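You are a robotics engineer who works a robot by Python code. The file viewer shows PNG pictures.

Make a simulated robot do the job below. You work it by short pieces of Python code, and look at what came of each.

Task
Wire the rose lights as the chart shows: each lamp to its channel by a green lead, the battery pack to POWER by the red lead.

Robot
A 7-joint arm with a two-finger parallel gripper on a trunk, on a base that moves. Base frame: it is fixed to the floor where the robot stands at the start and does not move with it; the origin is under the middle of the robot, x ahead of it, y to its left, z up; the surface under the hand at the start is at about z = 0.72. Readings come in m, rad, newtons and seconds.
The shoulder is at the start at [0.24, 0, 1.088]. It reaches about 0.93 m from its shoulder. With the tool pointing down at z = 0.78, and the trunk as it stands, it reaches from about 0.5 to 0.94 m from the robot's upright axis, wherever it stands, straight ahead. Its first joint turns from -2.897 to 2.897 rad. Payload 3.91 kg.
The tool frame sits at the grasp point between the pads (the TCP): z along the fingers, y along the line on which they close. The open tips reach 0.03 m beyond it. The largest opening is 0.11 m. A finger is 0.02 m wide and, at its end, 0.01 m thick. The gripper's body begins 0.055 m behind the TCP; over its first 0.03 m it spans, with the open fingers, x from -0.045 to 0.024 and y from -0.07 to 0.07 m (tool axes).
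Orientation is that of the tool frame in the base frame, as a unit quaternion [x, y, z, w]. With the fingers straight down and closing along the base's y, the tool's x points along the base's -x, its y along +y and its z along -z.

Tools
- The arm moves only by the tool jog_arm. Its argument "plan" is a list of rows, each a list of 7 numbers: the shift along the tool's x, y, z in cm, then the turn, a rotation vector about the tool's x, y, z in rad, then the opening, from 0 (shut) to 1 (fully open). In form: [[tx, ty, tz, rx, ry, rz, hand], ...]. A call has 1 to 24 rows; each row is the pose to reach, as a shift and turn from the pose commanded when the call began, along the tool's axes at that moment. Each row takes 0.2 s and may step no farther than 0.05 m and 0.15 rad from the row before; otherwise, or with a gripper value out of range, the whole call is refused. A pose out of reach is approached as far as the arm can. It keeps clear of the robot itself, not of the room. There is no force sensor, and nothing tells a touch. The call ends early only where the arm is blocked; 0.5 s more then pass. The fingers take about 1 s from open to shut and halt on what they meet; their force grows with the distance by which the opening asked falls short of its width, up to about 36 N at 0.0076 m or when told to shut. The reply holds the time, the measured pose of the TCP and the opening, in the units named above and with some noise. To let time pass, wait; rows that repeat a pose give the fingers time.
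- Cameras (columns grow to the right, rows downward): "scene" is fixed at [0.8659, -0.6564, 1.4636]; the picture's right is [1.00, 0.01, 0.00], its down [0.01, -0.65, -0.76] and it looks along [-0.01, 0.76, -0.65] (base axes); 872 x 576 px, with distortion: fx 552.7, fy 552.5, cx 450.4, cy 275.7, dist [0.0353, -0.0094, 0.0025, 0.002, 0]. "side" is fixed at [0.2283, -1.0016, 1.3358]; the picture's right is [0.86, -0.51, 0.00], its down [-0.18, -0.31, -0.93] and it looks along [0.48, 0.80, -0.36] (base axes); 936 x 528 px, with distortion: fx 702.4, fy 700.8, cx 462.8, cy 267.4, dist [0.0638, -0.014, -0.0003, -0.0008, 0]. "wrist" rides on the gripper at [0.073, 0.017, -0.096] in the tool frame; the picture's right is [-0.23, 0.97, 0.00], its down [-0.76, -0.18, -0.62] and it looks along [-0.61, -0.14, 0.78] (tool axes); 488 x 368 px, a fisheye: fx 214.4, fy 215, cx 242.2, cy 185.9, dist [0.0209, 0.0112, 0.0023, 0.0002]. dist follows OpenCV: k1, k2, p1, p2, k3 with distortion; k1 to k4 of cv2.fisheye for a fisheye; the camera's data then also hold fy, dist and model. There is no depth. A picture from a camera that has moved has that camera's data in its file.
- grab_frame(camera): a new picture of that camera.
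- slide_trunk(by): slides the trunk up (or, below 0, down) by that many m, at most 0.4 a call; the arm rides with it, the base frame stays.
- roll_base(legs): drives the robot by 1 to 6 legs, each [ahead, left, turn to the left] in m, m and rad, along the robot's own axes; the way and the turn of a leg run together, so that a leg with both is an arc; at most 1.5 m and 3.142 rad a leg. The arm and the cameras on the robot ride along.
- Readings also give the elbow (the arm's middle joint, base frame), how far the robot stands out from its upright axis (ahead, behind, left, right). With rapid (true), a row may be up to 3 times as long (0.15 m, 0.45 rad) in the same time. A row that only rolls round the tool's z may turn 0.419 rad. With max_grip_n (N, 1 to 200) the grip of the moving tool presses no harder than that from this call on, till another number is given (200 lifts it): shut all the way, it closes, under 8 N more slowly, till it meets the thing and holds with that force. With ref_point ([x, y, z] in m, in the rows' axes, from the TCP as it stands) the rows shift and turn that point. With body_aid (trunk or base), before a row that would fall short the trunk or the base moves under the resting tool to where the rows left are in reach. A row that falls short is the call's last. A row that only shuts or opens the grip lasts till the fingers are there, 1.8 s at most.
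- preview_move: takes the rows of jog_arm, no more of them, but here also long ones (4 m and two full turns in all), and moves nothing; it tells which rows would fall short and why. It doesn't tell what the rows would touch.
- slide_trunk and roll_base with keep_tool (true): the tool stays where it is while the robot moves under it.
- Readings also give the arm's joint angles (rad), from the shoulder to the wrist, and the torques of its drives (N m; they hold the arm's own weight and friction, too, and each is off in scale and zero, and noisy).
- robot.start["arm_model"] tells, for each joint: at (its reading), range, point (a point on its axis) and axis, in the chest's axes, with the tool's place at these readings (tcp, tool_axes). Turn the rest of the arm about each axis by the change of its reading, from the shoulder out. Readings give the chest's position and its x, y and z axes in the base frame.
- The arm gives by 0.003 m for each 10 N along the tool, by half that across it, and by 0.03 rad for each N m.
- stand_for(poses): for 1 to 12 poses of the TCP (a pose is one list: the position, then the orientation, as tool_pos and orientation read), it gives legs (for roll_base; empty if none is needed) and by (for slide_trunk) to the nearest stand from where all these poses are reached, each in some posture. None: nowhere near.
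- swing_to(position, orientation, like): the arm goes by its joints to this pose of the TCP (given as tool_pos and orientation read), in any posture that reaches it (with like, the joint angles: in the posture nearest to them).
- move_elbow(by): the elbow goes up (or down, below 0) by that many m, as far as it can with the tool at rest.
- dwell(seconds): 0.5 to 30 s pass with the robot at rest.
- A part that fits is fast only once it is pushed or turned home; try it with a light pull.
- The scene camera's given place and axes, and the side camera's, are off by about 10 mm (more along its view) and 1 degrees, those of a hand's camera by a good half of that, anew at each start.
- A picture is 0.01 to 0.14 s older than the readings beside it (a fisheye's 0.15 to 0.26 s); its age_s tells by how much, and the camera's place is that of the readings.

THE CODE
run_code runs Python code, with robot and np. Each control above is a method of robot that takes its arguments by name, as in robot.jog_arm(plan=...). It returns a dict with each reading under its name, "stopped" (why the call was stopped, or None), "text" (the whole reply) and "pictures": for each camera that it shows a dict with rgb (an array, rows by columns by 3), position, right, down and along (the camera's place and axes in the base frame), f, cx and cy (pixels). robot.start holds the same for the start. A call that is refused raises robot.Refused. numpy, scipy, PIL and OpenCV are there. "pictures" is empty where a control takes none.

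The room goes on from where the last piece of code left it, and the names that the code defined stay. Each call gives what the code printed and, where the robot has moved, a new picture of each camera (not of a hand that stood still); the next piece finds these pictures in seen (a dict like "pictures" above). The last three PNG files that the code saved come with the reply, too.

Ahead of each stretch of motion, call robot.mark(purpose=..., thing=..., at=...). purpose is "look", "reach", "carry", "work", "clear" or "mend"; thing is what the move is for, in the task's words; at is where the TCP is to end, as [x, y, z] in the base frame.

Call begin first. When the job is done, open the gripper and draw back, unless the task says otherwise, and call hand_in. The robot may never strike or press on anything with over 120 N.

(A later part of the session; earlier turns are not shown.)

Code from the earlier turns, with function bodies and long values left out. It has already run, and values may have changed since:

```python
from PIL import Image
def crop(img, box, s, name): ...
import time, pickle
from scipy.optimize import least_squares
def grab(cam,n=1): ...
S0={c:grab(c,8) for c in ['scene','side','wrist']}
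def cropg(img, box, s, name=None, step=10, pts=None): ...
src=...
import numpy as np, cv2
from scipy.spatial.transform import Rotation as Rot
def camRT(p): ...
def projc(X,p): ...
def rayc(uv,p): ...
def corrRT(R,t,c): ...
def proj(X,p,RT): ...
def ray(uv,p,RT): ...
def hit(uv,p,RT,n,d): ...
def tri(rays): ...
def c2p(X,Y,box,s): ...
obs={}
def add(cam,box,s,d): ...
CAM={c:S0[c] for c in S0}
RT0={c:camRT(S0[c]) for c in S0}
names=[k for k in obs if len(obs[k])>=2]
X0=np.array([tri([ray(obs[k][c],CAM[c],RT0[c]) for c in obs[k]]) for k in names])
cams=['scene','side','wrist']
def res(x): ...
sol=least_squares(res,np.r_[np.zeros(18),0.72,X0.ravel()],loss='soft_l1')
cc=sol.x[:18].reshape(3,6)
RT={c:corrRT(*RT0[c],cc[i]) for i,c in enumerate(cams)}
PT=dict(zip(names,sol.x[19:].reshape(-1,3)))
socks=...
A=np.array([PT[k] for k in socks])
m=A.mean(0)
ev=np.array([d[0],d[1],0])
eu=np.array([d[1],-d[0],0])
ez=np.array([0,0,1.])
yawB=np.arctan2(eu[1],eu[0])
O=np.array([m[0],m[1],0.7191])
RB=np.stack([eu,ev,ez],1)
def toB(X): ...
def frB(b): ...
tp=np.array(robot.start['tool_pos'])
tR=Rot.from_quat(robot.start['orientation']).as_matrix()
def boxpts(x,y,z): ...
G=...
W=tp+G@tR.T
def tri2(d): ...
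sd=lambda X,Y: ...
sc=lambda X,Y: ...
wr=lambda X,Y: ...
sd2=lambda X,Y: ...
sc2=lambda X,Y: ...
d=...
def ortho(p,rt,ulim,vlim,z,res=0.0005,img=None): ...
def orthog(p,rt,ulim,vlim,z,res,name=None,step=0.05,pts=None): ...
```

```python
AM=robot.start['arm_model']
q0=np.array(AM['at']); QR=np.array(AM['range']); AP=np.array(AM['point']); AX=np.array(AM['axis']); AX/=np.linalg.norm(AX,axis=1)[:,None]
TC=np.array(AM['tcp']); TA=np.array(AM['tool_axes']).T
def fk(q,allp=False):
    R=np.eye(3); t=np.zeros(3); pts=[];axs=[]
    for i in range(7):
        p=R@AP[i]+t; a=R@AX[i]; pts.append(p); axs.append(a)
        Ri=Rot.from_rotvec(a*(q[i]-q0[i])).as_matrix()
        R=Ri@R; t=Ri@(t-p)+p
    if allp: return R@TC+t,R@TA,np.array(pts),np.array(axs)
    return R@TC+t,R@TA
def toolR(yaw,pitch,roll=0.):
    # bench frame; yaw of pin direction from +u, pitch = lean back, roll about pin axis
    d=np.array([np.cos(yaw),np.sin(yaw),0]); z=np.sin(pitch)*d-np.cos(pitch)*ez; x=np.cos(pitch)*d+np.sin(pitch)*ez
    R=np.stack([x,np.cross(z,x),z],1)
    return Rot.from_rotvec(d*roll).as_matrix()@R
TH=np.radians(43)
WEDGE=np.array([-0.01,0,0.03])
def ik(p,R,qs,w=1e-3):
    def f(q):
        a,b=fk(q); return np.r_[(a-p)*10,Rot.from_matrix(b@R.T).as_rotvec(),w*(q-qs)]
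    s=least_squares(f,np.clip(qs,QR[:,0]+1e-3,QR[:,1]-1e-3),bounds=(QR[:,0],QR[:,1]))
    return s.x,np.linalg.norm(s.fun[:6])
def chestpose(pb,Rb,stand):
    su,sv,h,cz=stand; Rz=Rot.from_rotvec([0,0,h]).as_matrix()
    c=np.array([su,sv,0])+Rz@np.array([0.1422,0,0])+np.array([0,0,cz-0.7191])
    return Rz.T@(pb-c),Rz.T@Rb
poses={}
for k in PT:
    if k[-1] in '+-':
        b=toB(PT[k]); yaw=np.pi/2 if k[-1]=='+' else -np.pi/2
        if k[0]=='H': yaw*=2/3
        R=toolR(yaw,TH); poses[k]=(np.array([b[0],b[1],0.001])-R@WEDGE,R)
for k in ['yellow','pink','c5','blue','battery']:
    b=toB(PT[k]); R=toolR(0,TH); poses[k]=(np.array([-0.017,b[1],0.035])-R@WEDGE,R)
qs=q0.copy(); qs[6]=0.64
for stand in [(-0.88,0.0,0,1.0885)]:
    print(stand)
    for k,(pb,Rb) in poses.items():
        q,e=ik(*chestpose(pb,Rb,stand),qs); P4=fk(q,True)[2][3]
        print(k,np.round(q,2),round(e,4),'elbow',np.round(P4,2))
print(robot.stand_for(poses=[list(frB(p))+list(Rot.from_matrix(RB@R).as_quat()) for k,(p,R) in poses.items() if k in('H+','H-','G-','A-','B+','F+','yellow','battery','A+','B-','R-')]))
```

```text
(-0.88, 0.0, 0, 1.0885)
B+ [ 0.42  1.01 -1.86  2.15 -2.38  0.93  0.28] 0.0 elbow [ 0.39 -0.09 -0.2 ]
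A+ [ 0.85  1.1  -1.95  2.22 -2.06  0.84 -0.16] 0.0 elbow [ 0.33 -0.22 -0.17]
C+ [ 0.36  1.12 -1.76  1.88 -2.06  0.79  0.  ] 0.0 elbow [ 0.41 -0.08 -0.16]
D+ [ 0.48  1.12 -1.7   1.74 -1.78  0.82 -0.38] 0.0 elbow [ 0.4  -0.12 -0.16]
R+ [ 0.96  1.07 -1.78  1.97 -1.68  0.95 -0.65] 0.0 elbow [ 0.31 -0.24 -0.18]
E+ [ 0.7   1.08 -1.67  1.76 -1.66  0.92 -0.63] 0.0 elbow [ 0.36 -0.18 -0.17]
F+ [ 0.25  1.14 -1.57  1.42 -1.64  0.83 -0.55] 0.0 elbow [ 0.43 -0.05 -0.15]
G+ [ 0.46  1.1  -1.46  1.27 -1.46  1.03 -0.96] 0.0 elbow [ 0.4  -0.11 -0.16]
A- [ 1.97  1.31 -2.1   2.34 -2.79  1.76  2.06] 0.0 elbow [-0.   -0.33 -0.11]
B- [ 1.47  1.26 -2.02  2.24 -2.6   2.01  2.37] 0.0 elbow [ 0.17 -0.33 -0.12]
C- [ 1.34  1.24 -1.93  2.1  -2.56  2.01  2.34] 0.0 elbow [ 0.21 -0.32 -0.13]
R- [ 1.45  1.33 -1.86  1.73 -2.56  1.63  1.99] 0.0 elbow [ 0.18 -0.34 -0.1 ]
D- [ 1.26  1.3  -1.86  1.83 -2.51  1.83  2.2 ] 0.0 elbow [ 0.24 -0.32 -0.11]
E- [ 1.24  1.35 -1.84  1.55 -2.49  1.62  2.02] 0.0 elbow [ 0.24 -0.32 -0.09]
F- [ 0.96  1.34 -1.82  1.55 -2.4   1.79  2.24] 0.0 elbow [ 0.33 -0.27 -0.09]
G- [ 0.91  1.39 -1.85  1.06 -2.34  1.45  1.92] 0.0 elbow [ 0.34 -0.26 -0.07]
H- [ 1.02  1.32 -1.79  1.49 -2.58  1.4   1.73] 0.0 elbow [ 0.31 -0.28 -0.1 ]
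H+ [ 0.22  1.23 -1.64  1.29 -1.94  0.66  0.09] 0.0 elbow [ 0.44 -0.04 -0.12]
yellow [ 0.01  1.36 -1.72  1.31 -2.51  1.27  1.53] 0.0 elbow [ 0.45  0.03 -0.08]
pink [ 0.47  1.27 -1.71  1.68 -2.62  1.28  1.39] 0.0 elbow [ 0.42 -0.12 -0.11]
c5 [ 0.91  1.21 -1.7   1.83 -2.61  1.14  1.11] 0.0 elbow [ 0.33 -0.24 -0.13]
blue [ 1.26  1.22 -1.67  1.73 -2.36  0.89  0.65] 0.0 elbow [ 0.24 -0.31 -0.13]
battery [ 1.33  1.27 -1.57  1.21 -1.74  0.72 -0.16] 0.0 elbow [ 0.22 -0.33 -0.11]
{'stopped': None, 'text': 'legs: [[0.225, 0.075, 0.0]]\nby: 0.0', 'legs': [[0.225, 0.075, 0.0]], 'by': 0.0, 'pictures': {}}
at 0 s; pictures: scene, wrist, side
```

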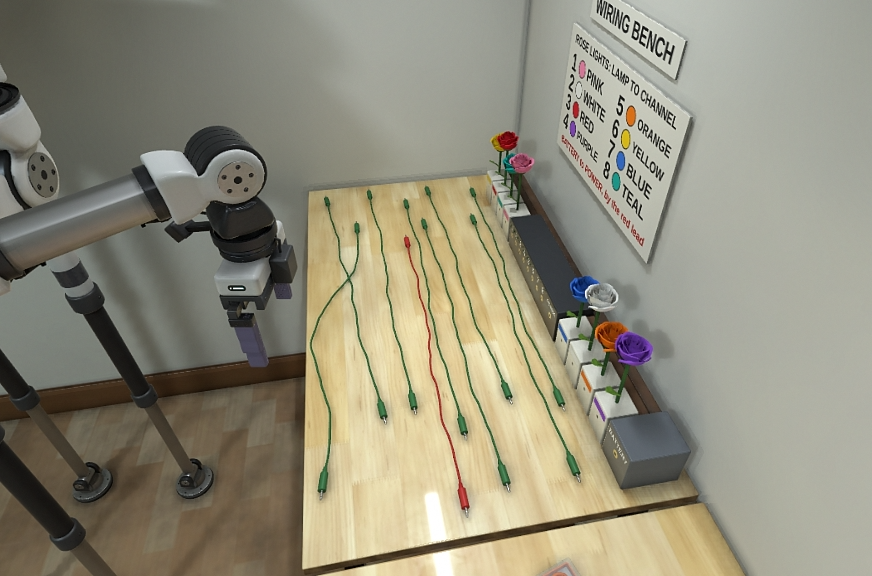

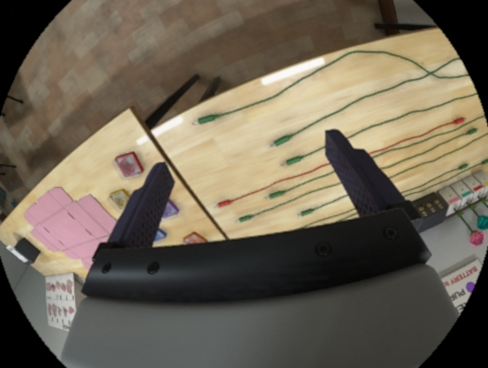

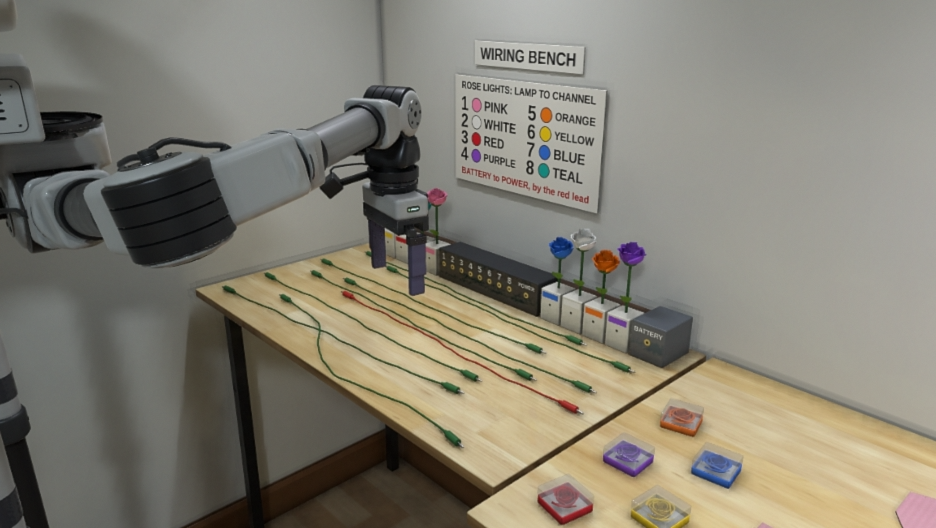

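```python
from scipy.spatial.transform import Slerp
from scipy.interpolate import CubicSpline, PchipInterpolator
def boxsurf(x,y,z,h=0.006):
    g=[np.linspace(a,b,max(2,int(abs(b-a)/h)+2)) for a,b in (x,y,z)]
    Pn=np.stack(np.meshgrid(*g,indexing='ij'),-1).reshape(-1,3)
    m=np.zeros(len(Pn),bool)
    for i in range(3): m|=(Pn[:,i]==g[i][0])|(Pn[:,i]==g[i][-1])
    return Pn[m]
_a=np.linspace(0,2*np.pi,28,endpoint=False)
BODY=np.vstack([boxsurf((-0.024,0.024),(-0.058,0.058),(-0.054,-0.103)),boxsurf((-0.046,-0.024),(-0.02,0.02),(-0.056,-0.097)),
   np.array([[0.042*np.cos(a),0.042*np.sin(a),z] for a in _a for z in np.arange(-0.103,-0.17,-0.012)]),
   np.array([[0.062*np.cos(a)*np.cos(b),0.062*np.sin(a)*np.cos(b),-0.205+0.062*np.sin(b)] for a in _a for b in np.linspace(-1.3,1.3,7)]),
   np.array([0.081,0.019,-0.107])+boxsurf((-0.013,0.013),(-0.013,0.013),(-0.013,0.013))@np.array([[-0.23,0.97,0],[-0.76,-0.18,-0.62],[-0.61,-0.14,0.78]])])
FING=np.vstack([boxsurf((-0.01,0.01),(0,0.01),(0.03,0.003),0.003),boxsurf((-0.0115,0.0115),(0,0.015),(0.003,-0.054))])
SV={'yellow':0.3655,'red':0.3113,'teal':0.2572,'pink':0.203,'blue':-0.1705,'white':-0.2243,'orange':-0.2782,'purple':-0.332,'battery':-0.3967,'power':-0.107}
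for i in range(8): SV['c%d'%(i+1)]=0.1511-0.02988*i
RH={'yellow':.157,'red':.186,'teal':.157,'pink':.186,'blue':.157,'white':.186,'orange':.157,'purple':.186}
plugged={}
def sdbox(Pn,lo,hi):
    lo=np.array(lo);hi=np.array(hi); q=np.abs(Pn-(lo+hi)/2)-(hi-lo)/2
    return np.linalg.norm(np.maximum(q,0),axis=1)+np.minimum(q.max(1),0)
def clear(pb,Rb,w,skip=()):
    out={}
    for part,G in (('body',BODY),('fing',np.vstack([FING+[0,w/2,0],FING*[1,-1,1]-[0,w/2,0]]))):
        Pn=pb+G@Rb.T
        d={'table':Pn[:,2].min(),'row':sdbox(Pn,(0,-0.431,0),(0.09,0.392,0.073)).min(),'wall':(0.108-Pn[:,0]).min(),'lwall':(0.495-Pn[:,1]).min()}
        rr=1
        for k,h in RH.items():
            v=SV[k]; q=Pn-[0.025,v,h]; rho=np.hypot(q[:,0],q[:,1])
            e=np.stack([rho-0.027,np.abs(q[:,2])-0.02],1); rr=min(rr,(np.linalg.norm(np.maximum(e,0),axis=1)+np.minimum(e.max(1),0)).min())
            rr=min(rr,sdbox(Pn,(-0.001,v-0.01,0.092),(0.028,v+0.01,0.114)).min(),sdbox(Pn,(0.021,v-0.004,0.07),(0.029,v+0.004,h)).min())
        d['rose']=rr
        pp=[sdbox(Pn,(-0.04,SV[k]-0.006,0.034),(0,SV[k]+0.006,0.046)).min() for k in plugged if k not in skip]
        if pp: d['plug']=min(pp)
        for k,v in d.items(): out[part+'-'+k]=v
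    return out
def showclear(cs,thr=0.02):
    m={}
    for c in cs:
        for k,v in c.items(): m[k]=min(m.get(k,9),v)
    return {k:round(v*1000,1) for k,v in m.items() if v<thr}
def wpose(u,v,z,yaw,pitch=TH,roll=0.):
    R=toolR(yaw,pitch,roll); return np.array([u,v,z])-R@WEDGE,R
for psi in (20,25,30,35):
    for roll in (0,4):
        print(psi,roll,'H+',showclear([clear(*wpose(-0.034,0.392,z,np.radians(90-psi),TH,-np.radians(roll)),0.03) for z in np.arange(0.001,0.05,0.005)]),
          'H-',showclear([clear(*wpose(-0.033,-0.261,z,np.radians(-90+psi),TH,np.radians(roll)),0.03) for z in np.arange(0.001,0.05,0.005)]))
for k in ('yellow','red','c1','battery'): print(k,showclear([clear(*wpose(-0.018,SV[k],0.035,0),0.012)],0.04))
ps=[robot.grab_frame(camera='wrist')['pictures']['wrist'] for i in range(5)]
for p in ps: print(p['position'],p['along'],p['right'])
```

```text
20 0 H+ {'body-row': np.float64(-2.7), 'body-rose': np.float64(-1.6), 'fing-table': np.float64(1.0), 'fing-row': np.float64(6.7), 'fing-rose': np.float64(9.0)} H- {'body-row': np.float64(-3.7), 'body-rose': np.float64(-0.4), 'fing-table': np.float64(1.0), 'fing-row': np.float64(4.5), 'fing-rose': np.float64(9.2)}
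20 4 H+ {'body-row': np.float64(1.7), 'body-rose': np.float64(1.8), 'fing-table': np.float64(-0.7), 'fing-row': np.float64(7.8), 'fing-rose': np.float64(11.1)} H- {'body-row': np.float64(0.7), 'body-rose': np.float64(-0.3), 'fing-table': np.float64(-0.7), 'fing-row': np.float64(5.5), 'fing-rose': np.float64(12.5)}
25 0 H+ {'body-row': np.float64(1.7), 'body-rose': np.float64(2.0), 'fing-table': np.float64(1.0), 'fing-row': np.float64(5.8), 'fing-rose': np.float64(10.7)} H- {'body-row': np.float64(0.7), 'body-rose': np.float64(4.3), 'fing-table': np.float64(1.0), 'fing-row': np.float64(4.2), 'fing-rose': np.float64(10.8)}
25 4 H+ {'body-row': np.float64(6.6), 'body-rose': np.float64(6.8), 'fing-table': np.float64(-0.7), 'fing-row': np.float64(6.8), 'fing-rose': np.float64(12.3)} H- {'body-row': np.float64(5.6), 'body-rose': np.float64(4.4), 'fing-table': np.float64(-0.7), 'fing-row': np.float64(5.1), 'fing-rose': np.float64(13.4)}
30 0 H+ {'body-row': np.float64(6.1), 'body-rose': np.float64(6.0), 'fing-table': np.float64(1.0), 'fing-row': np.float64(5.0), 'fing-rose': np.float64(12.7)} H- {'body-row': np.float64(5.1), 'body-rose': np.float64(8.1), 'fing-table': np.float64(1.0), 'fing-row': np.float64(4.0), 'fing-rose': np.float64(12.0)}
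30 4 H+ {'body-row': np.float64(11.8), 'body-rose': np.float64(11.2), 'fing-table': np.float64(-0.7), 'fing-row': np.float64(6.0), 'fing-rose': np.float64(13.8)} H- {'body-row': np.float64(10.9), 'body-rose': np.float64(8.0), 'fing-table': np.float64(-0.7), 'fing-row': np.float64(4.9), 'fing-rose': np.float64(14.6)}
35 0 H+ {'body-row': np.float64(11.0), 'body-rose': np.float64(9.6), 'fing-table': np.float64(1.0), 'fing-row': np.float64(5.1), 'fing-rose': np.float64(14.3)} H- {'body-row': np.float64(10.1), 'body-rose': np.float64(12.5), 'fing-table': np.float64(1.0), 'fing-row': np.float64(4.1), 'fing-rose': np.float64(13.8)}
35 4 H+ {'body-row': np.float64(16.8), 'body-rose': np.float64(15.2), 'fing-table': np.float64(-0.7), 'fing-row': np.float64(6.0), 'fing-rose': np.float64(15.4)} H- {'body-row': np.float64(16.0), 'body-rose': np.float64(12.6), 'fing-table': np.float64(-0.7), 'fing-row': np.float64(5.0), 'fing-rose': np.float64(15.6)}
yellow {'body-rose': np.float64(29.2), 'fing-table': np.float64(35.0), 'fing-row': np.float64(3.4), 'fing-rose': np.float64(29.9)}
red {'body-rose': np.float64(27.3), 'fing-table': np.float64(35.0), 'fing-row': np.float64(3.4), 'fing-rose': np.float64(29.9)}
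c1 {'fing-table': np.float64(35.0), 'fing-row': np.float64(3.4), 'fing-rose': np.float64(36.5)}
battery {'fing-table': np.float64(35.0), 'fing-row': np.float64(3.4)}
[ 0.5499 -0.1422  1.0884] [ 0.607  -0.142  -0.7818] [ 0.2272  0.9738 -0.0004]
[ 0.5499 -0.1422  1.0884] [ 0.607  -0.142  -0.7818] [ 0.2272  0.9738 -0.0004]
[ 0.5499 -0.1422  1.0884] [ 0.607  -0.142  -0.7818] [ 0.2272  0.9738 -0.0004]
[ 0.5499 -0.1422  1.0884] [ 0.607  -0.142  -0.7818] [ 0.2272  0.9738 -0.0004]
[ 0.5499 -0.1422  1.0884] [ 0.607  -0.142  -0.7818] [ 0.2272  0.9738 -0.0004]
at 0 s; pictures: none, as the robot has not moved
```

```python
LOG=[]; VIEWS=[]
RD=robot.start
def meas(r=None):
    r=r or RD
    return toB(r['tool_pos']), RB.T@Rot.from_quat(r['orientation']).as_matrix()
def decomp(p,R,ref=0.):
    y=R[:,1]; roll=-np.arcsin(y[2]); yaw=np.arctan2(y[0],-y[1]); yaw=ref+(yaw-ref+np.pi)%(2*np.pi)-np.pi
    d=np.array([np.cos(yaw),np.sin(yaw),0]); pitch=np.arctan2(R[:,2]@d,R[:,0]@d)
    return np.r_[p+R@WEDGE,yaw,pitch,roll]
def st2pose(s): return wpose(s[0],s[1],s[2],s[3],s[4],s[5])
def fmt(s): return np.round(np.r_[np.array(s[:3])*1000,np.degrees(s[3:6])],2)
def W(u,v,z,yaw,w,pitch=None,roll=0.): return np.array([u,v,z,np.radians(yaw),TH if pitch is None else np.radians(pitch),np.radians(roll),w])
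def plan(wps,vmax=0.042,wmax=0.135,n=None,ease=(1,1),start=None,slow_end=None):
    S=np.array([CMD if start is None else start]+list(wps))
    seg=[max(np.linalg.norm(S[i+1,:3]-S[i,:3])/vmax,np.linalg.norm(S[i+1,3:6]-S[i,3:6])/wmax,0.05) for i in range(len(S)-1)]
    t=np.r_[0,np.cumsum(seg)]; f=PchipInterpolator(t,S,axis=0)
    tt=np.linspace(0,t[-1],400); D=f(tt); Ps=[st2pose(s) for s in D]
    dl=np.array([max(np.linalg.norm(Ps[i+1][0]-Ps[i][0])/vmax,np.linalg.norm(Rot.from_matrix(Ps[i][1].T@Ps[i+1][1]).as_rotvec())/wmax,1e-6) for i in range(len(D)-1)])
    L=np.r_[0,np.cumsum(dl)]
    N=n or 2
    while True:
        k=np.arange(N)+0.5; sp=np.minimum(1,np.minimum(k/(1.8*ease[0]+1e-9),(N-k)/(2.2*ease[1]+1e-9)))
        if n or sp.sum()>=L[-1]: break
        N+=1
    s=np.cumsum(sp)/sp.sum()*L[-1]
    return f(np.interp(s,L,tt))
def rows_of(path,start=None):
    p0,R0=st2pose(CMD if start is None else start); rows=[]
    for s in path:
        p,R=st2pose(s); rows.append([float(x) for x in np.r_[R0.T@(p-p0)*100,Rot.from_matrix(R0.T@R).as_rotvec(),np.clip(s[6]/0.11,0,1)]])
    return rows
def pathclear(path,thr=0.02,skip=(),held=False):
    Pp=np.array([CMD]+list(path)); Pp=np.vstack([Pp,(Pp[1:]+Pp[:-1])/2])
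    return {k:float(v) for k,v in showclear([clear(*st2pose(s),max(s[6],0.011),skip) for s in Pp],thr).items()}
def run(path,quiet=False,**kw):
    global CMD,RD
    path=list(path)
    while path:
        m=len(path) if len(path)<=24 else (len(path)+1)//2 if len(path)<=48 else 24
        part,path=path[:m],path[m:]
        r=robot.jog_arm(plan=rows_of(part),**kw); RD=r; CMD=np.array(part[-1])
        M=decomp(*meas(),CMD[3]); LOG.append((CMD.copy(),{k:v for k,v in r.items() if k!='pictures'}))
        if not quiet: print('t',r['clock'],'at',fmt(M),'err',fmt(M-CMD[:6]),'w',r['width'],'q',r['joint angles'])
        if r['stopped']:
            print('STOPPED',r['stopped'],r['text']); raise RuntimeError('stopped')
    return r
def mark(purpose,thing,s): robot.mark(purpose=purpose,thing=thing,at=[float(x) for x in frB(st2pose(s)[0])])
def look(tag,cams=('wrist','side','scene'),n=3):
    V={c:grab(c,n) for c in cams}; V['tag']=tag; V['rd']={k:v for k,v in RD.items() if k!='pictures'}; V['cmd']=CMD.copy(); VIEWS.append(V); return V
# base
goal=frB([-0.87,0.04,0])[:2]; cur=np.array(RD['robot x, y, heading']); th=yawB-cur[2]
Mx=np.array([[np.sin(th),-(1-np.cos(th))],[1-np.cos(th),np.sin(th)]])/th
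al=np.linalg.solve(Mx,goal-cur[:2]); print(al,th)
tgt=W(-0.14,0.27,0.10,66,0.04)
mark('reach','green lead, left plug',W(-0.034,0.391,0.001,60,0.028))
RD=robot.roll_base(legs=[[float(al[0]),float(al[1]),float(th)]]); print(RD['text'])
CMD=np.r_[decomp(*meas(),np.pi),0.11]; print(fmt(CMD))
path=plan([W(-0.2,0.08,0.2,122,0.075,pitch=21),tgt]); print(len(path),pathclear(path,0.06))
print(robot.preview_move(plan=rows_of(path))['text'])
```

```text
[0.1588 0.0315] 0.20067952467165642
clock: 1.7
tool_pos: [0.8006, 0.0195, 0.9922]
orientation: [-0.103, 0.995, 0.0, -0.001]
width: 0.1102
joint angles: [1.449, 1.745, -1.375, 2.061, -1.325, 1.656, -2.499]
joint torques: [1.64, 14.15, 8.22, -1.59, 0.11, 0.13, -0.33]
elbow: [0.5361, -0.2266, 1.1557]
trunk travel left (down, up): [-0.603, 0.079]
robot x, y, heading: [0.1587, 0.0442, 0.206]
stands out: [0.676, 0.34, 0.34, 0.418]
chest position: [0.2928, 0.0754, 1.0892]
chest axes: [[0.9785, 0.2061, -0.0005], [-0.2061, 0.9785, -0.0001], [0.0004, 0.0002, 1.0]]
[-230.37 -117.87  243.08  180.32    0.11   -0.01]
18 {}
every row is in reach
at 2 s; pictures: scene, wrist, side
```

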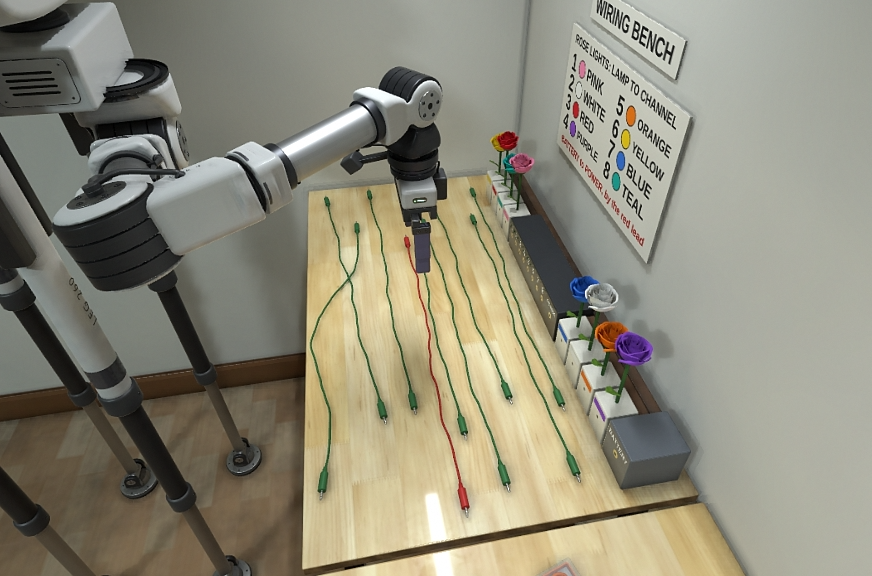

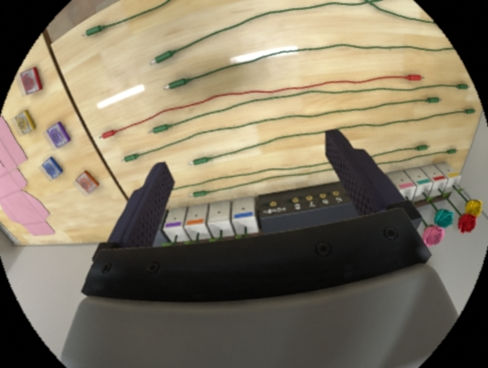

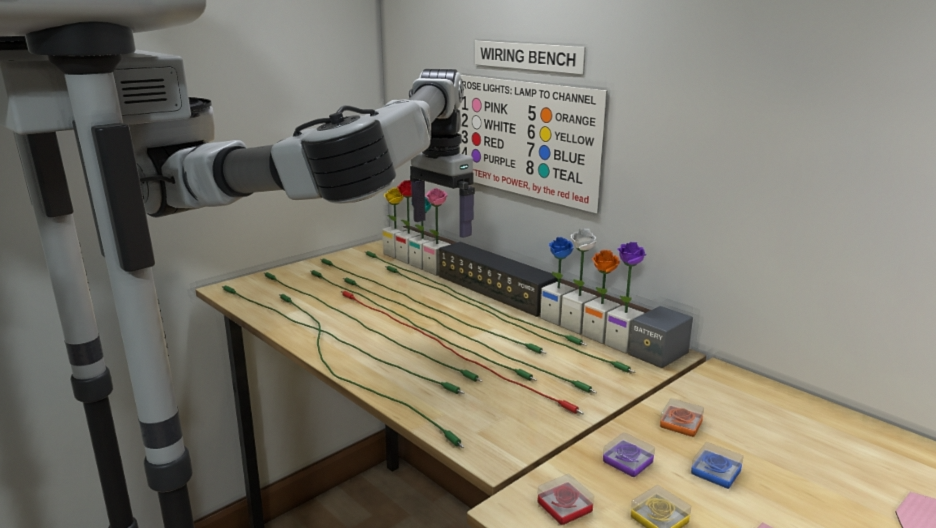

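```python
V=look('afterbase',n=6)
r=run(path); print(r['text'], r['pictures'].keys())
V=look('way1',n=4)
cropg(V['wrist']['rgb'],(0,0,488,300),3,'a.png',step=20,pts=proj(np.array([PT[k] for k in PT if k[-1] in '+-' or k in SV]),V['wrist'],corrRT(*camRT(V['wrist']),cc[2])))
```

```text
t 5.9 at [-140.51  267.93   99.48   65.85   43.16    0.03] err [-0.51 -2.07 -0.52 -0.15  0.16  0.03] w 0.0402 q [0.759, 1.684, -1.901, 2.014, -1.754, 0.48, 0.202]
clock: 5.9
tool_pos: [0.8186, 0.4046, 0.8473]
orientation: [0.726, 0.581, 0.287, -0.23]
width: 0.0402
joint angles: [0.759, 1.684, -1.901, 2.014, -1.754, 0.48, 0.202]
joint torques: [2.22, 14.77, 9.21, 0.77, 0.06, -0.62, -0.41]
elbow: [0.7164, -0.0606, 1.1176]
joints allow a turn about the tool's z of: [3.316, -4.538]
trunk travel left (down, up): [-0.603, 0.079]
robot x, y, heading: [0.1592, 0.0444, 0.206]
stands out: [0.766, 0.34, 0.34, 0.34]
chest position: [0.2925, 0.0756, 1.0911]
chest axes: [[0.9785, 0.2063, 0.0], [-0.2063, 0.9785, 0.0], [0.0, 0.0, 1.0]] dict_keys([])
at 6 s; pictures: scene, wrist, side, a.png
```

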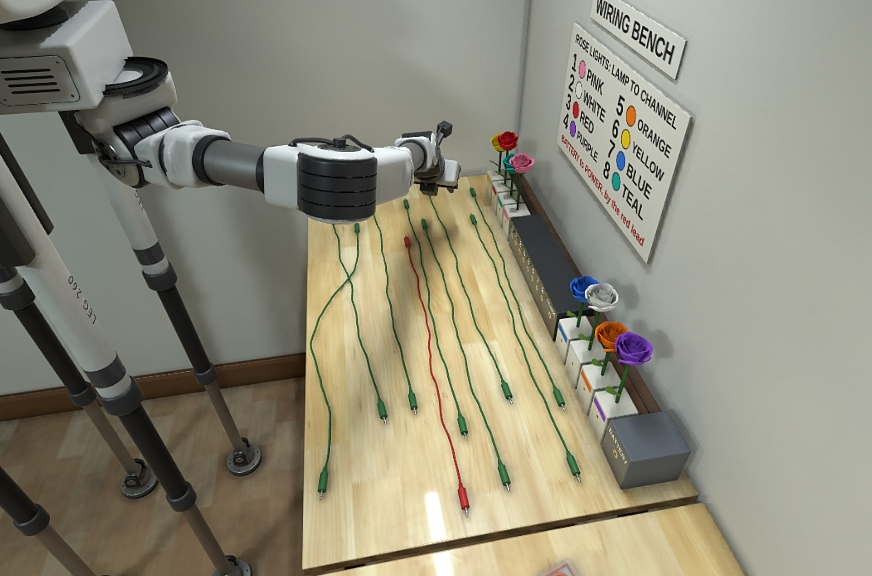

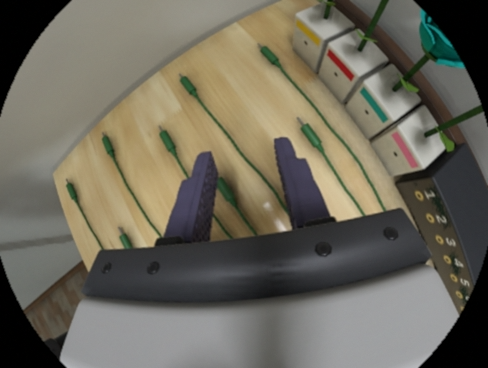

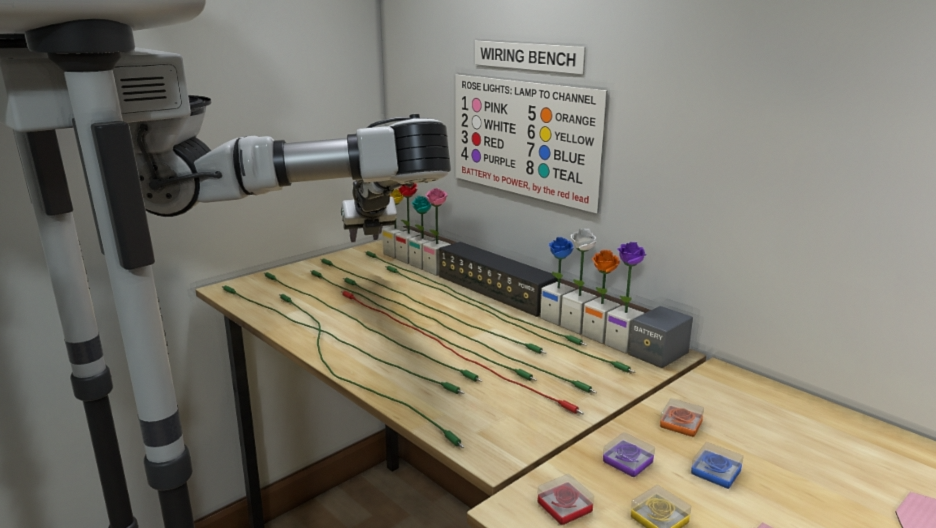

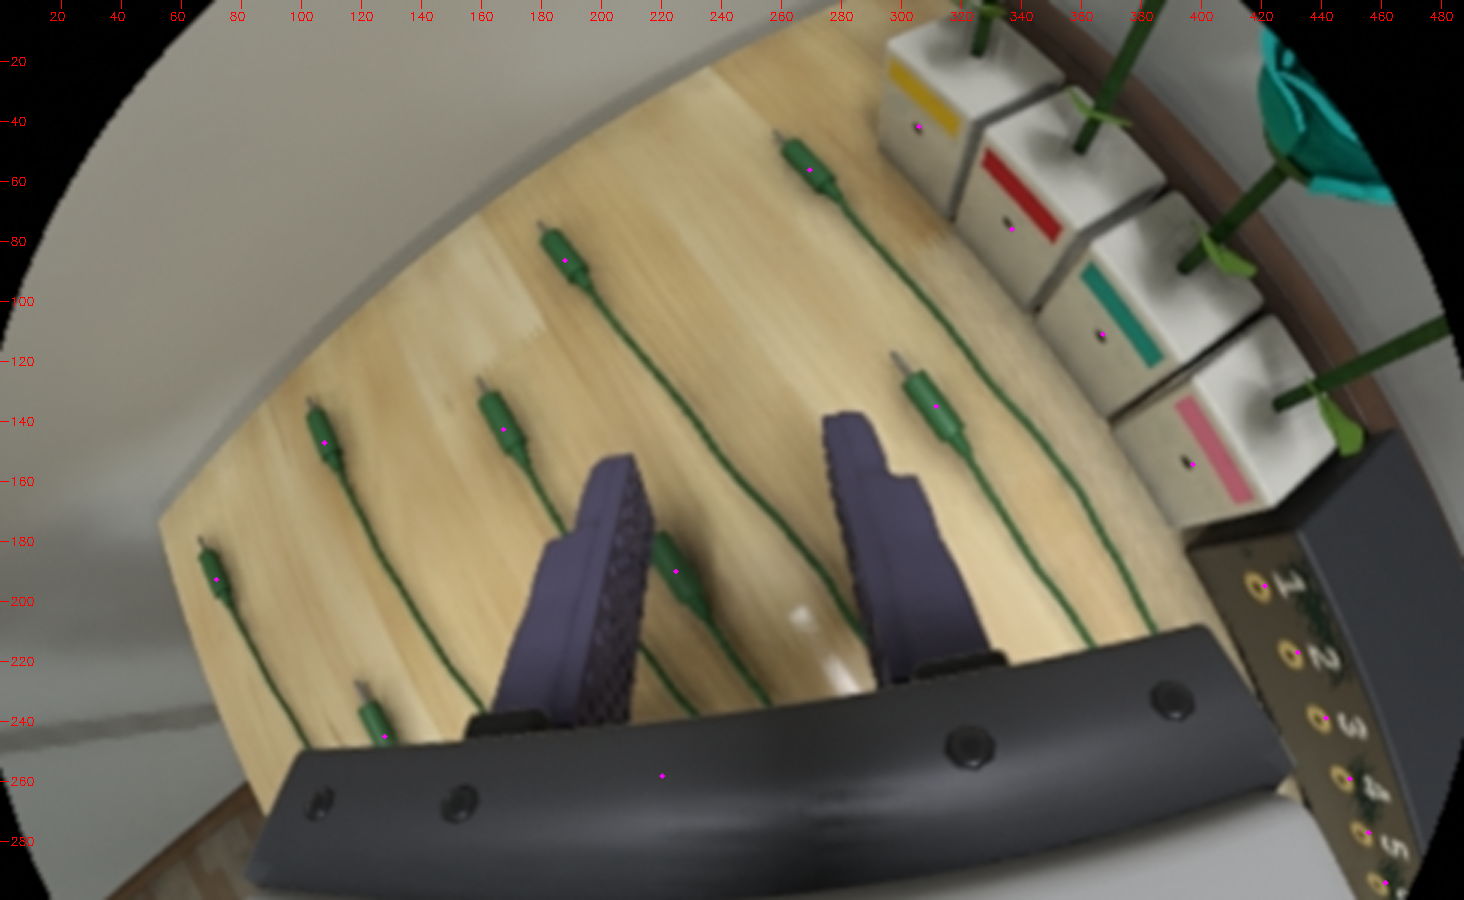

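```python
from scipy.ndimage import gaussian_filter, map_coordinates
from scipy.special import erf
def RTof(p,cam):
    return corrRT(*camRT(p),cc[cams.index(cam)])
def fit_socket(p,rt,X,ring,search=3.0,dbg=False):
    # returns pixel centre of the socket
    c0=proj(X,p,rt)[0]; H,Wd=p['rgb'].shape[:2]
    J=np.stack([(proj(X+e*0.001,p,rt)[0]-proj(X-e*0.001,p,rt)[0])/2 for e in (ev,ez)],1) # px per mm
    Ji=np.linalg.inv(J); rad=6.3 if ring else 4.5
    h=int(np.ceil(np.abs(J).sum(1).max()*rad+search+3))
    x0,y0=int(round(c0[0]))-h,int(round(c0[1]))-h
    if x0<0 or y0<0 or x0+2*h+1>Wd or y0+2*h+1>H: return None
    I=p['rgbf'][y0:y0+2*h+1,x0:x0+2*h+1]
    I=(I[...,0]+I[...,1])/2-(0.6*I[...,2] if ring else 0)
    ss=4; g=(np.arange((2*h+1)*ss)+0.5)/ss-0.5
    gx,gy=np.meshgrid(g+x0,g+y0); px,py=np.meshgrid(np.arange(2*h+1)+x0,np.arange(2*h+1)+y0)
    rr=np.linalg.norm(np.stack([gx-c0[0],gy-c0[1]],-1)@Ji.T,axis=-1)
    sig=0.75*ss
    Ts=[gaussian_filter((rr<r0).astype(float),sig) for r0 in ((4.6,2.0) if ring else (2.0,))]
    def f(c,mask,full=False):
        xs=(px[mask]-(c[0]-c0[0])-x0+0.5)*ss-0.5; ys=(py[mask]-(c[1]-c0[1])-y0+0.5)*ss-0.5
        A=np.stack([map_coordinates(T,[ys,xs],order=1,mode='nearest') for T in Ts]+[np.ones(mask.sum())],1)
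        b=I[mask]; k=np.linalg.lstsq(A,b,rcond=None)[0]; r=A@k-b
        return (r,k,1-r.var()/(b.var()+1e-6)) if full else r
    def mk(c):
        d=np.stack([px-c[0],py-c[1]],-1); n=np.linalg.norm(d,axis=-1)+1e-9
        dm=d*(np.maximum(n-1.3,0)/n)[...,None]
        return np.linalg.norm(dm@Ji.T,axis=-1)<(5.2 if ring else 3.5)
    best=None
    for dx in np.arange(-search,search+.1,1.):
        for dy in np.arange(-search,search+.1,1.):
            c=c0+[dx,dy]; r,k,q=f(c,mk(c),True)
            if (k[0]>0)==ring and (best is None or q>best[0]): best=(q,c)
    if best is None: return None
    c=best[1]
    for it in range(2):
        m=mk(c); c=least_squares(lambda d:f(c+d,m),[0.,0.],diff_step=None,x_scale=0.3,max_nfev=20).x+c
    r,k,q=f(c,m,True)
    if np.linalg.norm(c-c0)>search*1.6+0.5: return None
    return c,q,k[0]
PR,PL,PTAIL,PINL=0.0057,0.026,0.012,0.0145
_ca=np.linspace(0,2*np.pi,20,endpoint=False)
def plug_rings(c,d,spec):
    a=np.cross(d,ez if abs(d[2])<0.9 else eu); a/=np.linalg.norm(a); b=np.cross(d,a)
    return np.vstack([c+d*s+r*(np.outer(np.cos(_ca),a)+np.outer(np.sin(_ca),b)) for s,r in spec])
def sd_convex(uv,Q):
    hull=uv[cv2.convexHull(uv.astype(np.float32),returnPoints=False).ravel()]
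    e=np.roll(hull,-1,0)-hull; L=np.linalg.norm(e,axis=1); ok=L>1e-6; n=np.stack([e[:,1],-e[:,0]],1)[ok]/L[ok,None]; hull=hull[ok]
    if ((hull.mean(0)-hull)*n).sum(1).mean()>0: n=-n
    return (Q@n.T-(hull*n).sum(1)).max(1)
def plug_sd(c,d,p,rt,Q):
    s1=sd_convex(proj(plug_rings(c,d,[(PL/2,PR),(-PL/2,PR)]),p,rt),Q)
    s2=sd_convex(proj(plug_rings(c,d,[(-PL/2,0.0042),(-PL/2-PTAIL,0.0018)]),p,rt),Q)
    s3=sd_convex(proj(plug_rings(c,d,[(-PL/2,0.0016),(-PL/2-PTAIL-0.012,0.0016)]),p,rt),Q)
    return np.minimum(np.minimum(s1,s2),s3)
def plugness(I,red):
    R,G,B=I[...,0],I[...,1],I[...,2]
    if red: return np.clip(((R-G)/(R+G+10)-0.12)/0.25,0,1)
    return np.clip(((G-R)/(R+G+10)+0.02)/0.2,0,1)
def dirv(yaw,el=0.): return RB@np.array([np.cos(yaw)*np.cos(el),np.sin(yaw)*np.cos(el),np.sin(el)])
def fit_plug(p,rt,b0,yaw0,red=False,valid=None):
    # plug lying level at bench height b0[2]; returns bench centre, yaw, rms
    A=plugness(p['rgbf'],red); H,Wd=A.shape; x=np.array([b0[0]*1e3,b0[1]*1e3,np.degrees(yaw0),0.])
    for it,(sig,mar) in enumerate(((2.0,6),(0.8,3.),(0.6,2.5))):
        c=frB([x[0]/1e3,x[1]/1e3,b0[2]]); d=dirv(np.radians(x[2]))
        uv=proj(plug_rings(c,d,[(PL/2,PR),(-PL/2-0.005,PR)]),p,rt); lo=np.maximum(np.floor(uv.min(0)-mar).astype(int),0); hi=np.minimum(np.ceil(uv.max(0)+mar).astype(int)+1,[Wd,H])
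        if (hi<=lo).any(): return None
        px,py=np.meshgrid(np.arange(lo[0],hi[0]),np.arange(lo[1],hi[1])); Q=np.stack([px.ravel(),py.ravel()],1)
        Q=Q[sd_convex(uv,Q)<mar]
        if valid is not None: Q=Q[valid[Q[:,1],Q[:,0]]]
        if len(Q)<20: return None
        a=(gaussian_filter(A,1.7) if it==0 else A)[Q[:,1],Q[:,0]]
        def f(x):
            s=plug_sd(frB([x[0]/1e3,x[1]/1e3,b0[2]]),dirv(np.radians(x[2])),p,rt,Q)
            return np.r_[0.5-0.5*erf((s-x[3])/(sig*1.414))-a,x[3]*0.5]
        s=least_squares(f,x,loss='soft_l1',f_scale=0.3,max_nfev=25,diff_step=1e-5); x=s.x
    return np.array([x[0]/1e3,x[1]/1e3,b0[2]]),np.radians(x[2]),float(np.sqrt((s.fun**2).mean())),x[3]
def draw_plug(p,rt,b,yaw,el=0.):
    c=frB(b); d=dirv(yaw,el)
    return proj(np.vstack([plug_rings(c,d,[(PL/2,PR),(-PL/2,PR)]),c+d*(PL/2+PINL),c-d*(PL/2+PTAIL)]),p,rt)
# hand mask in wrist picture
def handmask(p,w,grow=1.5):
    Rn=np.stack([[-0.23,0.97,0],[-0.76,-0.18,-0.62],[-0.61,-0.14,0.78]],1)
    rt=corrRT(HE_R,HE_t,cc[2]); m=np.zeros((368,488),np.uint8)
    for sg in (1,-1):
        for B in (((-0.01,0.01),(0,0.01),(0.03,0.003)),((-0.0115,0.0115),(0,0.015),(0.003,-0.054))):
            G=boxsurf(*B,0.01)*[1,sg,1]+[0,sg*w/2,0]
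            cv2.fillConvexPoly(m,cv2.convexHull((proj(G,p,rt)*16).astype(np.int32)),1,shift=4)
    cv2.fillPoly(m,[np.array([[98,247],[150,244],[230,237],[320,223],[404,206],[434,252],[488,330],[488,368],[40,368],[80,288]],np.int32)],1)
    yy,xx=np.mgrid[:368,:488]; m[np.hypot(xx-242,yy-186)>248]=1
    return cv2.distanceTransform(1-m,cv2.DIST_L2,3)>grow
Rw,tw=camRT(S0['wrist']); HE_R=tR.T@Rw; HE_t=tR.T@(tw-tp); print(HE_R,HE_t)
for V in VIEWS:
    Rq=Rot.from_quat(V['rd']['orientation']).as_matrix(); Rw,tw=camRT(V['wrist']); print(Rq.T@(tw-V['rd']['tool_pos']),Rot.from_matrix((Rq.T@Rw)@HE_R.T).as_rotvec())
V=VIEWS[-1]; p=V['wrist']; rt=RTof(p,'wrist'); val=handmask(p,0.04); pts=[]
t=time.time()
for k in ['H+','G+','F+','D+','C+','B+']:
    b=toB(PT[k]); b[2]=0.0058; o=fit_plug(p,rt,b,np.pi/2,valid=val); print(k,np.round(o[0]*1e3,1),np.degrees(o[1]),o[2:]); pts+=list(draw_plug(p,rt,o[0],o[1])[::2])
for k in ['yellow','red','teal','pink','c1','c2','c3','c4','c5']:
    X=frB([0,SV[k],0.0396]); o=fit_socket(p,rt,X,k[0]=='c'); print(k,o,o[0]-proj(X,p,rt)[0]); pts.append(o[0])
print(time.time()-t)
im=p['rgb'].copy(); im[~val]//=2
cropg(im,(160,20,470,260),5,'a.png',step=20,pts=pts)
```

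```text
[[-0.2272 -0.7615 -0.607 ]
 [ 0.9739 -0.1774 -0.142 ]
 [ 0.0005 -0.6234  0.7819]] [ 0.0761  0.0176 -0.0958]
[ 0.0743  0.0179 -0.0953] [ 0.001  -0.002  -0.0021]
[ 0.0733  0.0164 -0.0951] [ 0.0004 -0.0026 -0.0006]
H+ [-33.2 396.6   5.8] 89.17226022394297 (0.0571113057213529, np.float64(-0.3590598157494252))
G+ [-59.7 276.5   5.8] 89.49994684794055 (0.06609518939378531, np.float64(-0.3060564539111792))
F+ [-145.1  426.8    5.8] 92.06431929590434 (0.06364480233263409, np.float64(-0.4333939649856448))
D+ [-207.3  375.1    5.8] 90.36296890909885 (0.06194085772485792, np.float64(-0.43374369995034623))
C+ [-293.6  436.7    5.8] 92.14400221618375 (0.07302480837283355, np.float64(-0.40417541382901306))
B+ [-400.9  425.1    5.8] 98.31050208425297 (0.05707614630708542, np.float64(-0.4171991642118093))
yellow (array([305.353 ,  42.5498]), np.float64(0.9322531501924112), np.float64(-103.81639465395386)) [-0.6055  0.6836]
red (array([335.4086,  73.8994]), np.float64(0.9539863303869804), np.float64(-105.73660130183912)) [-1.4313  0.3339]
teal (array([366.3166, 111.7332]), np.float64(0.95305113664003), np.float64(-115.95660602713556)) [-2.035   0.0839]
pink (array([395.0408, 153.7243]), np.float64(0.9447056713247824), np.float64(-129.0702855575544)) [-2.5081 -0.2363]
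c1 (array([418.809 , 195.1206]), np.float64(0.6559533350360269), np.float64(41.74699829048367)) [-2.1395  0.1892]
c2 (array([429.848 , 217.7767]), np.float64(0.6571825730076775), np.float64(44.755058414848186)) [-2.1862  0.2909]
c3 (array([439.1859, 239.2096]), np.float64(0.715290073809483), np.float64(46.556810349585334)) [-2.2469  0.4289]
c4 (array([446.9582, 259.0242]), np.float64(0.689491509759659), np.float64(53.59605876227189)) [-2.3485  0.4194]
c5 (array([453.5802, 277.5433]), np.float64(0.7238430077642348), np.float64(51.3165422744959)) [-2.2784  0.6631]
1.1193125247955322
at 6 s; pictures: a.png
```

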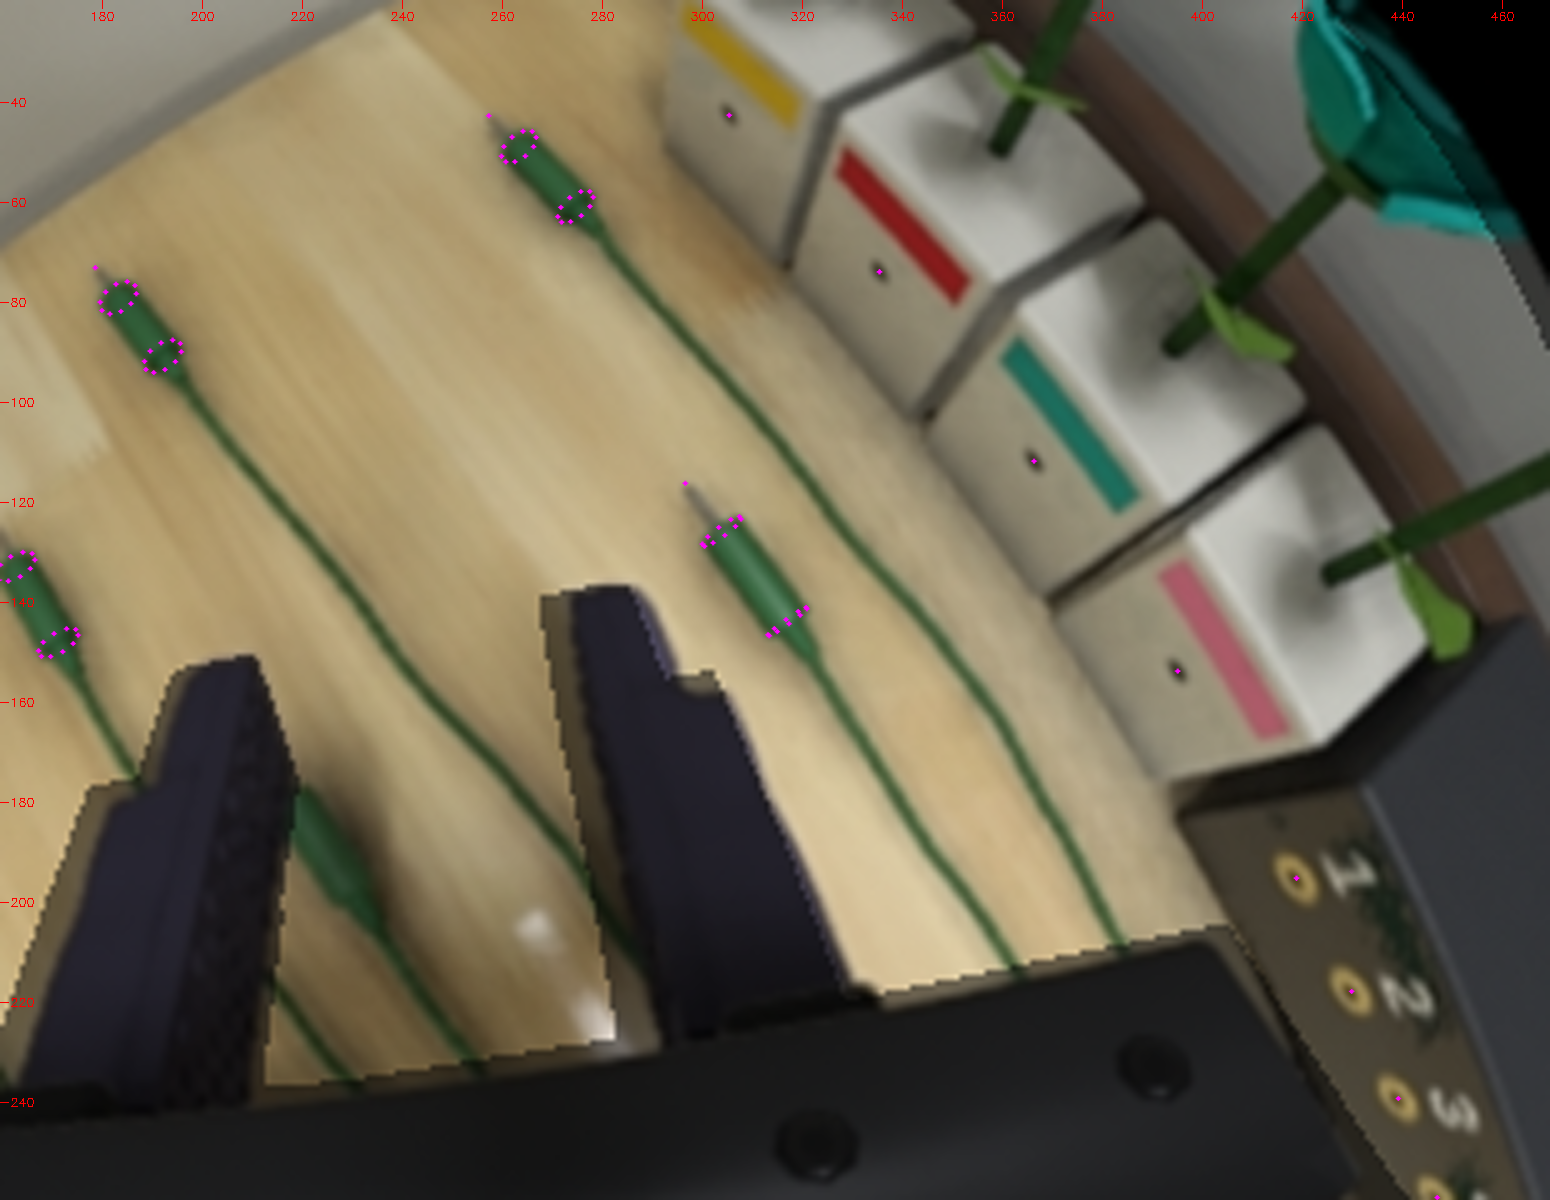

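```python
path=plan([W(-0.06,0.375,0.055,60.5,0.03),W(-0.040,0.391,0.028,60,0.028)]); print(len(path),pathclear(path,0.03))
run(path)
V=look('hoverH+',n=4)
cropg(V['wrist']['rgb'],(100,0,460,260),4,'a.png',step=20)
```

```text
7 {'body-row': 24.0, 'body-rose': 10.6, 'fing-table': 28.0, 'fing-row': 11.9, 'fing-rose': 26.4}
t 8.0 at [-41.77 389.93  30.89  60.07  42.8   -0.21] err [-1.77 -1.07  2.89  0.07 -0.2  -0.21] w 0.0286 q [0.33, 1.51, -1.916, 1.499, -1.833, 0.489, 0.304]
at 8 s; pictures: scene, wrist, side, a.png
```

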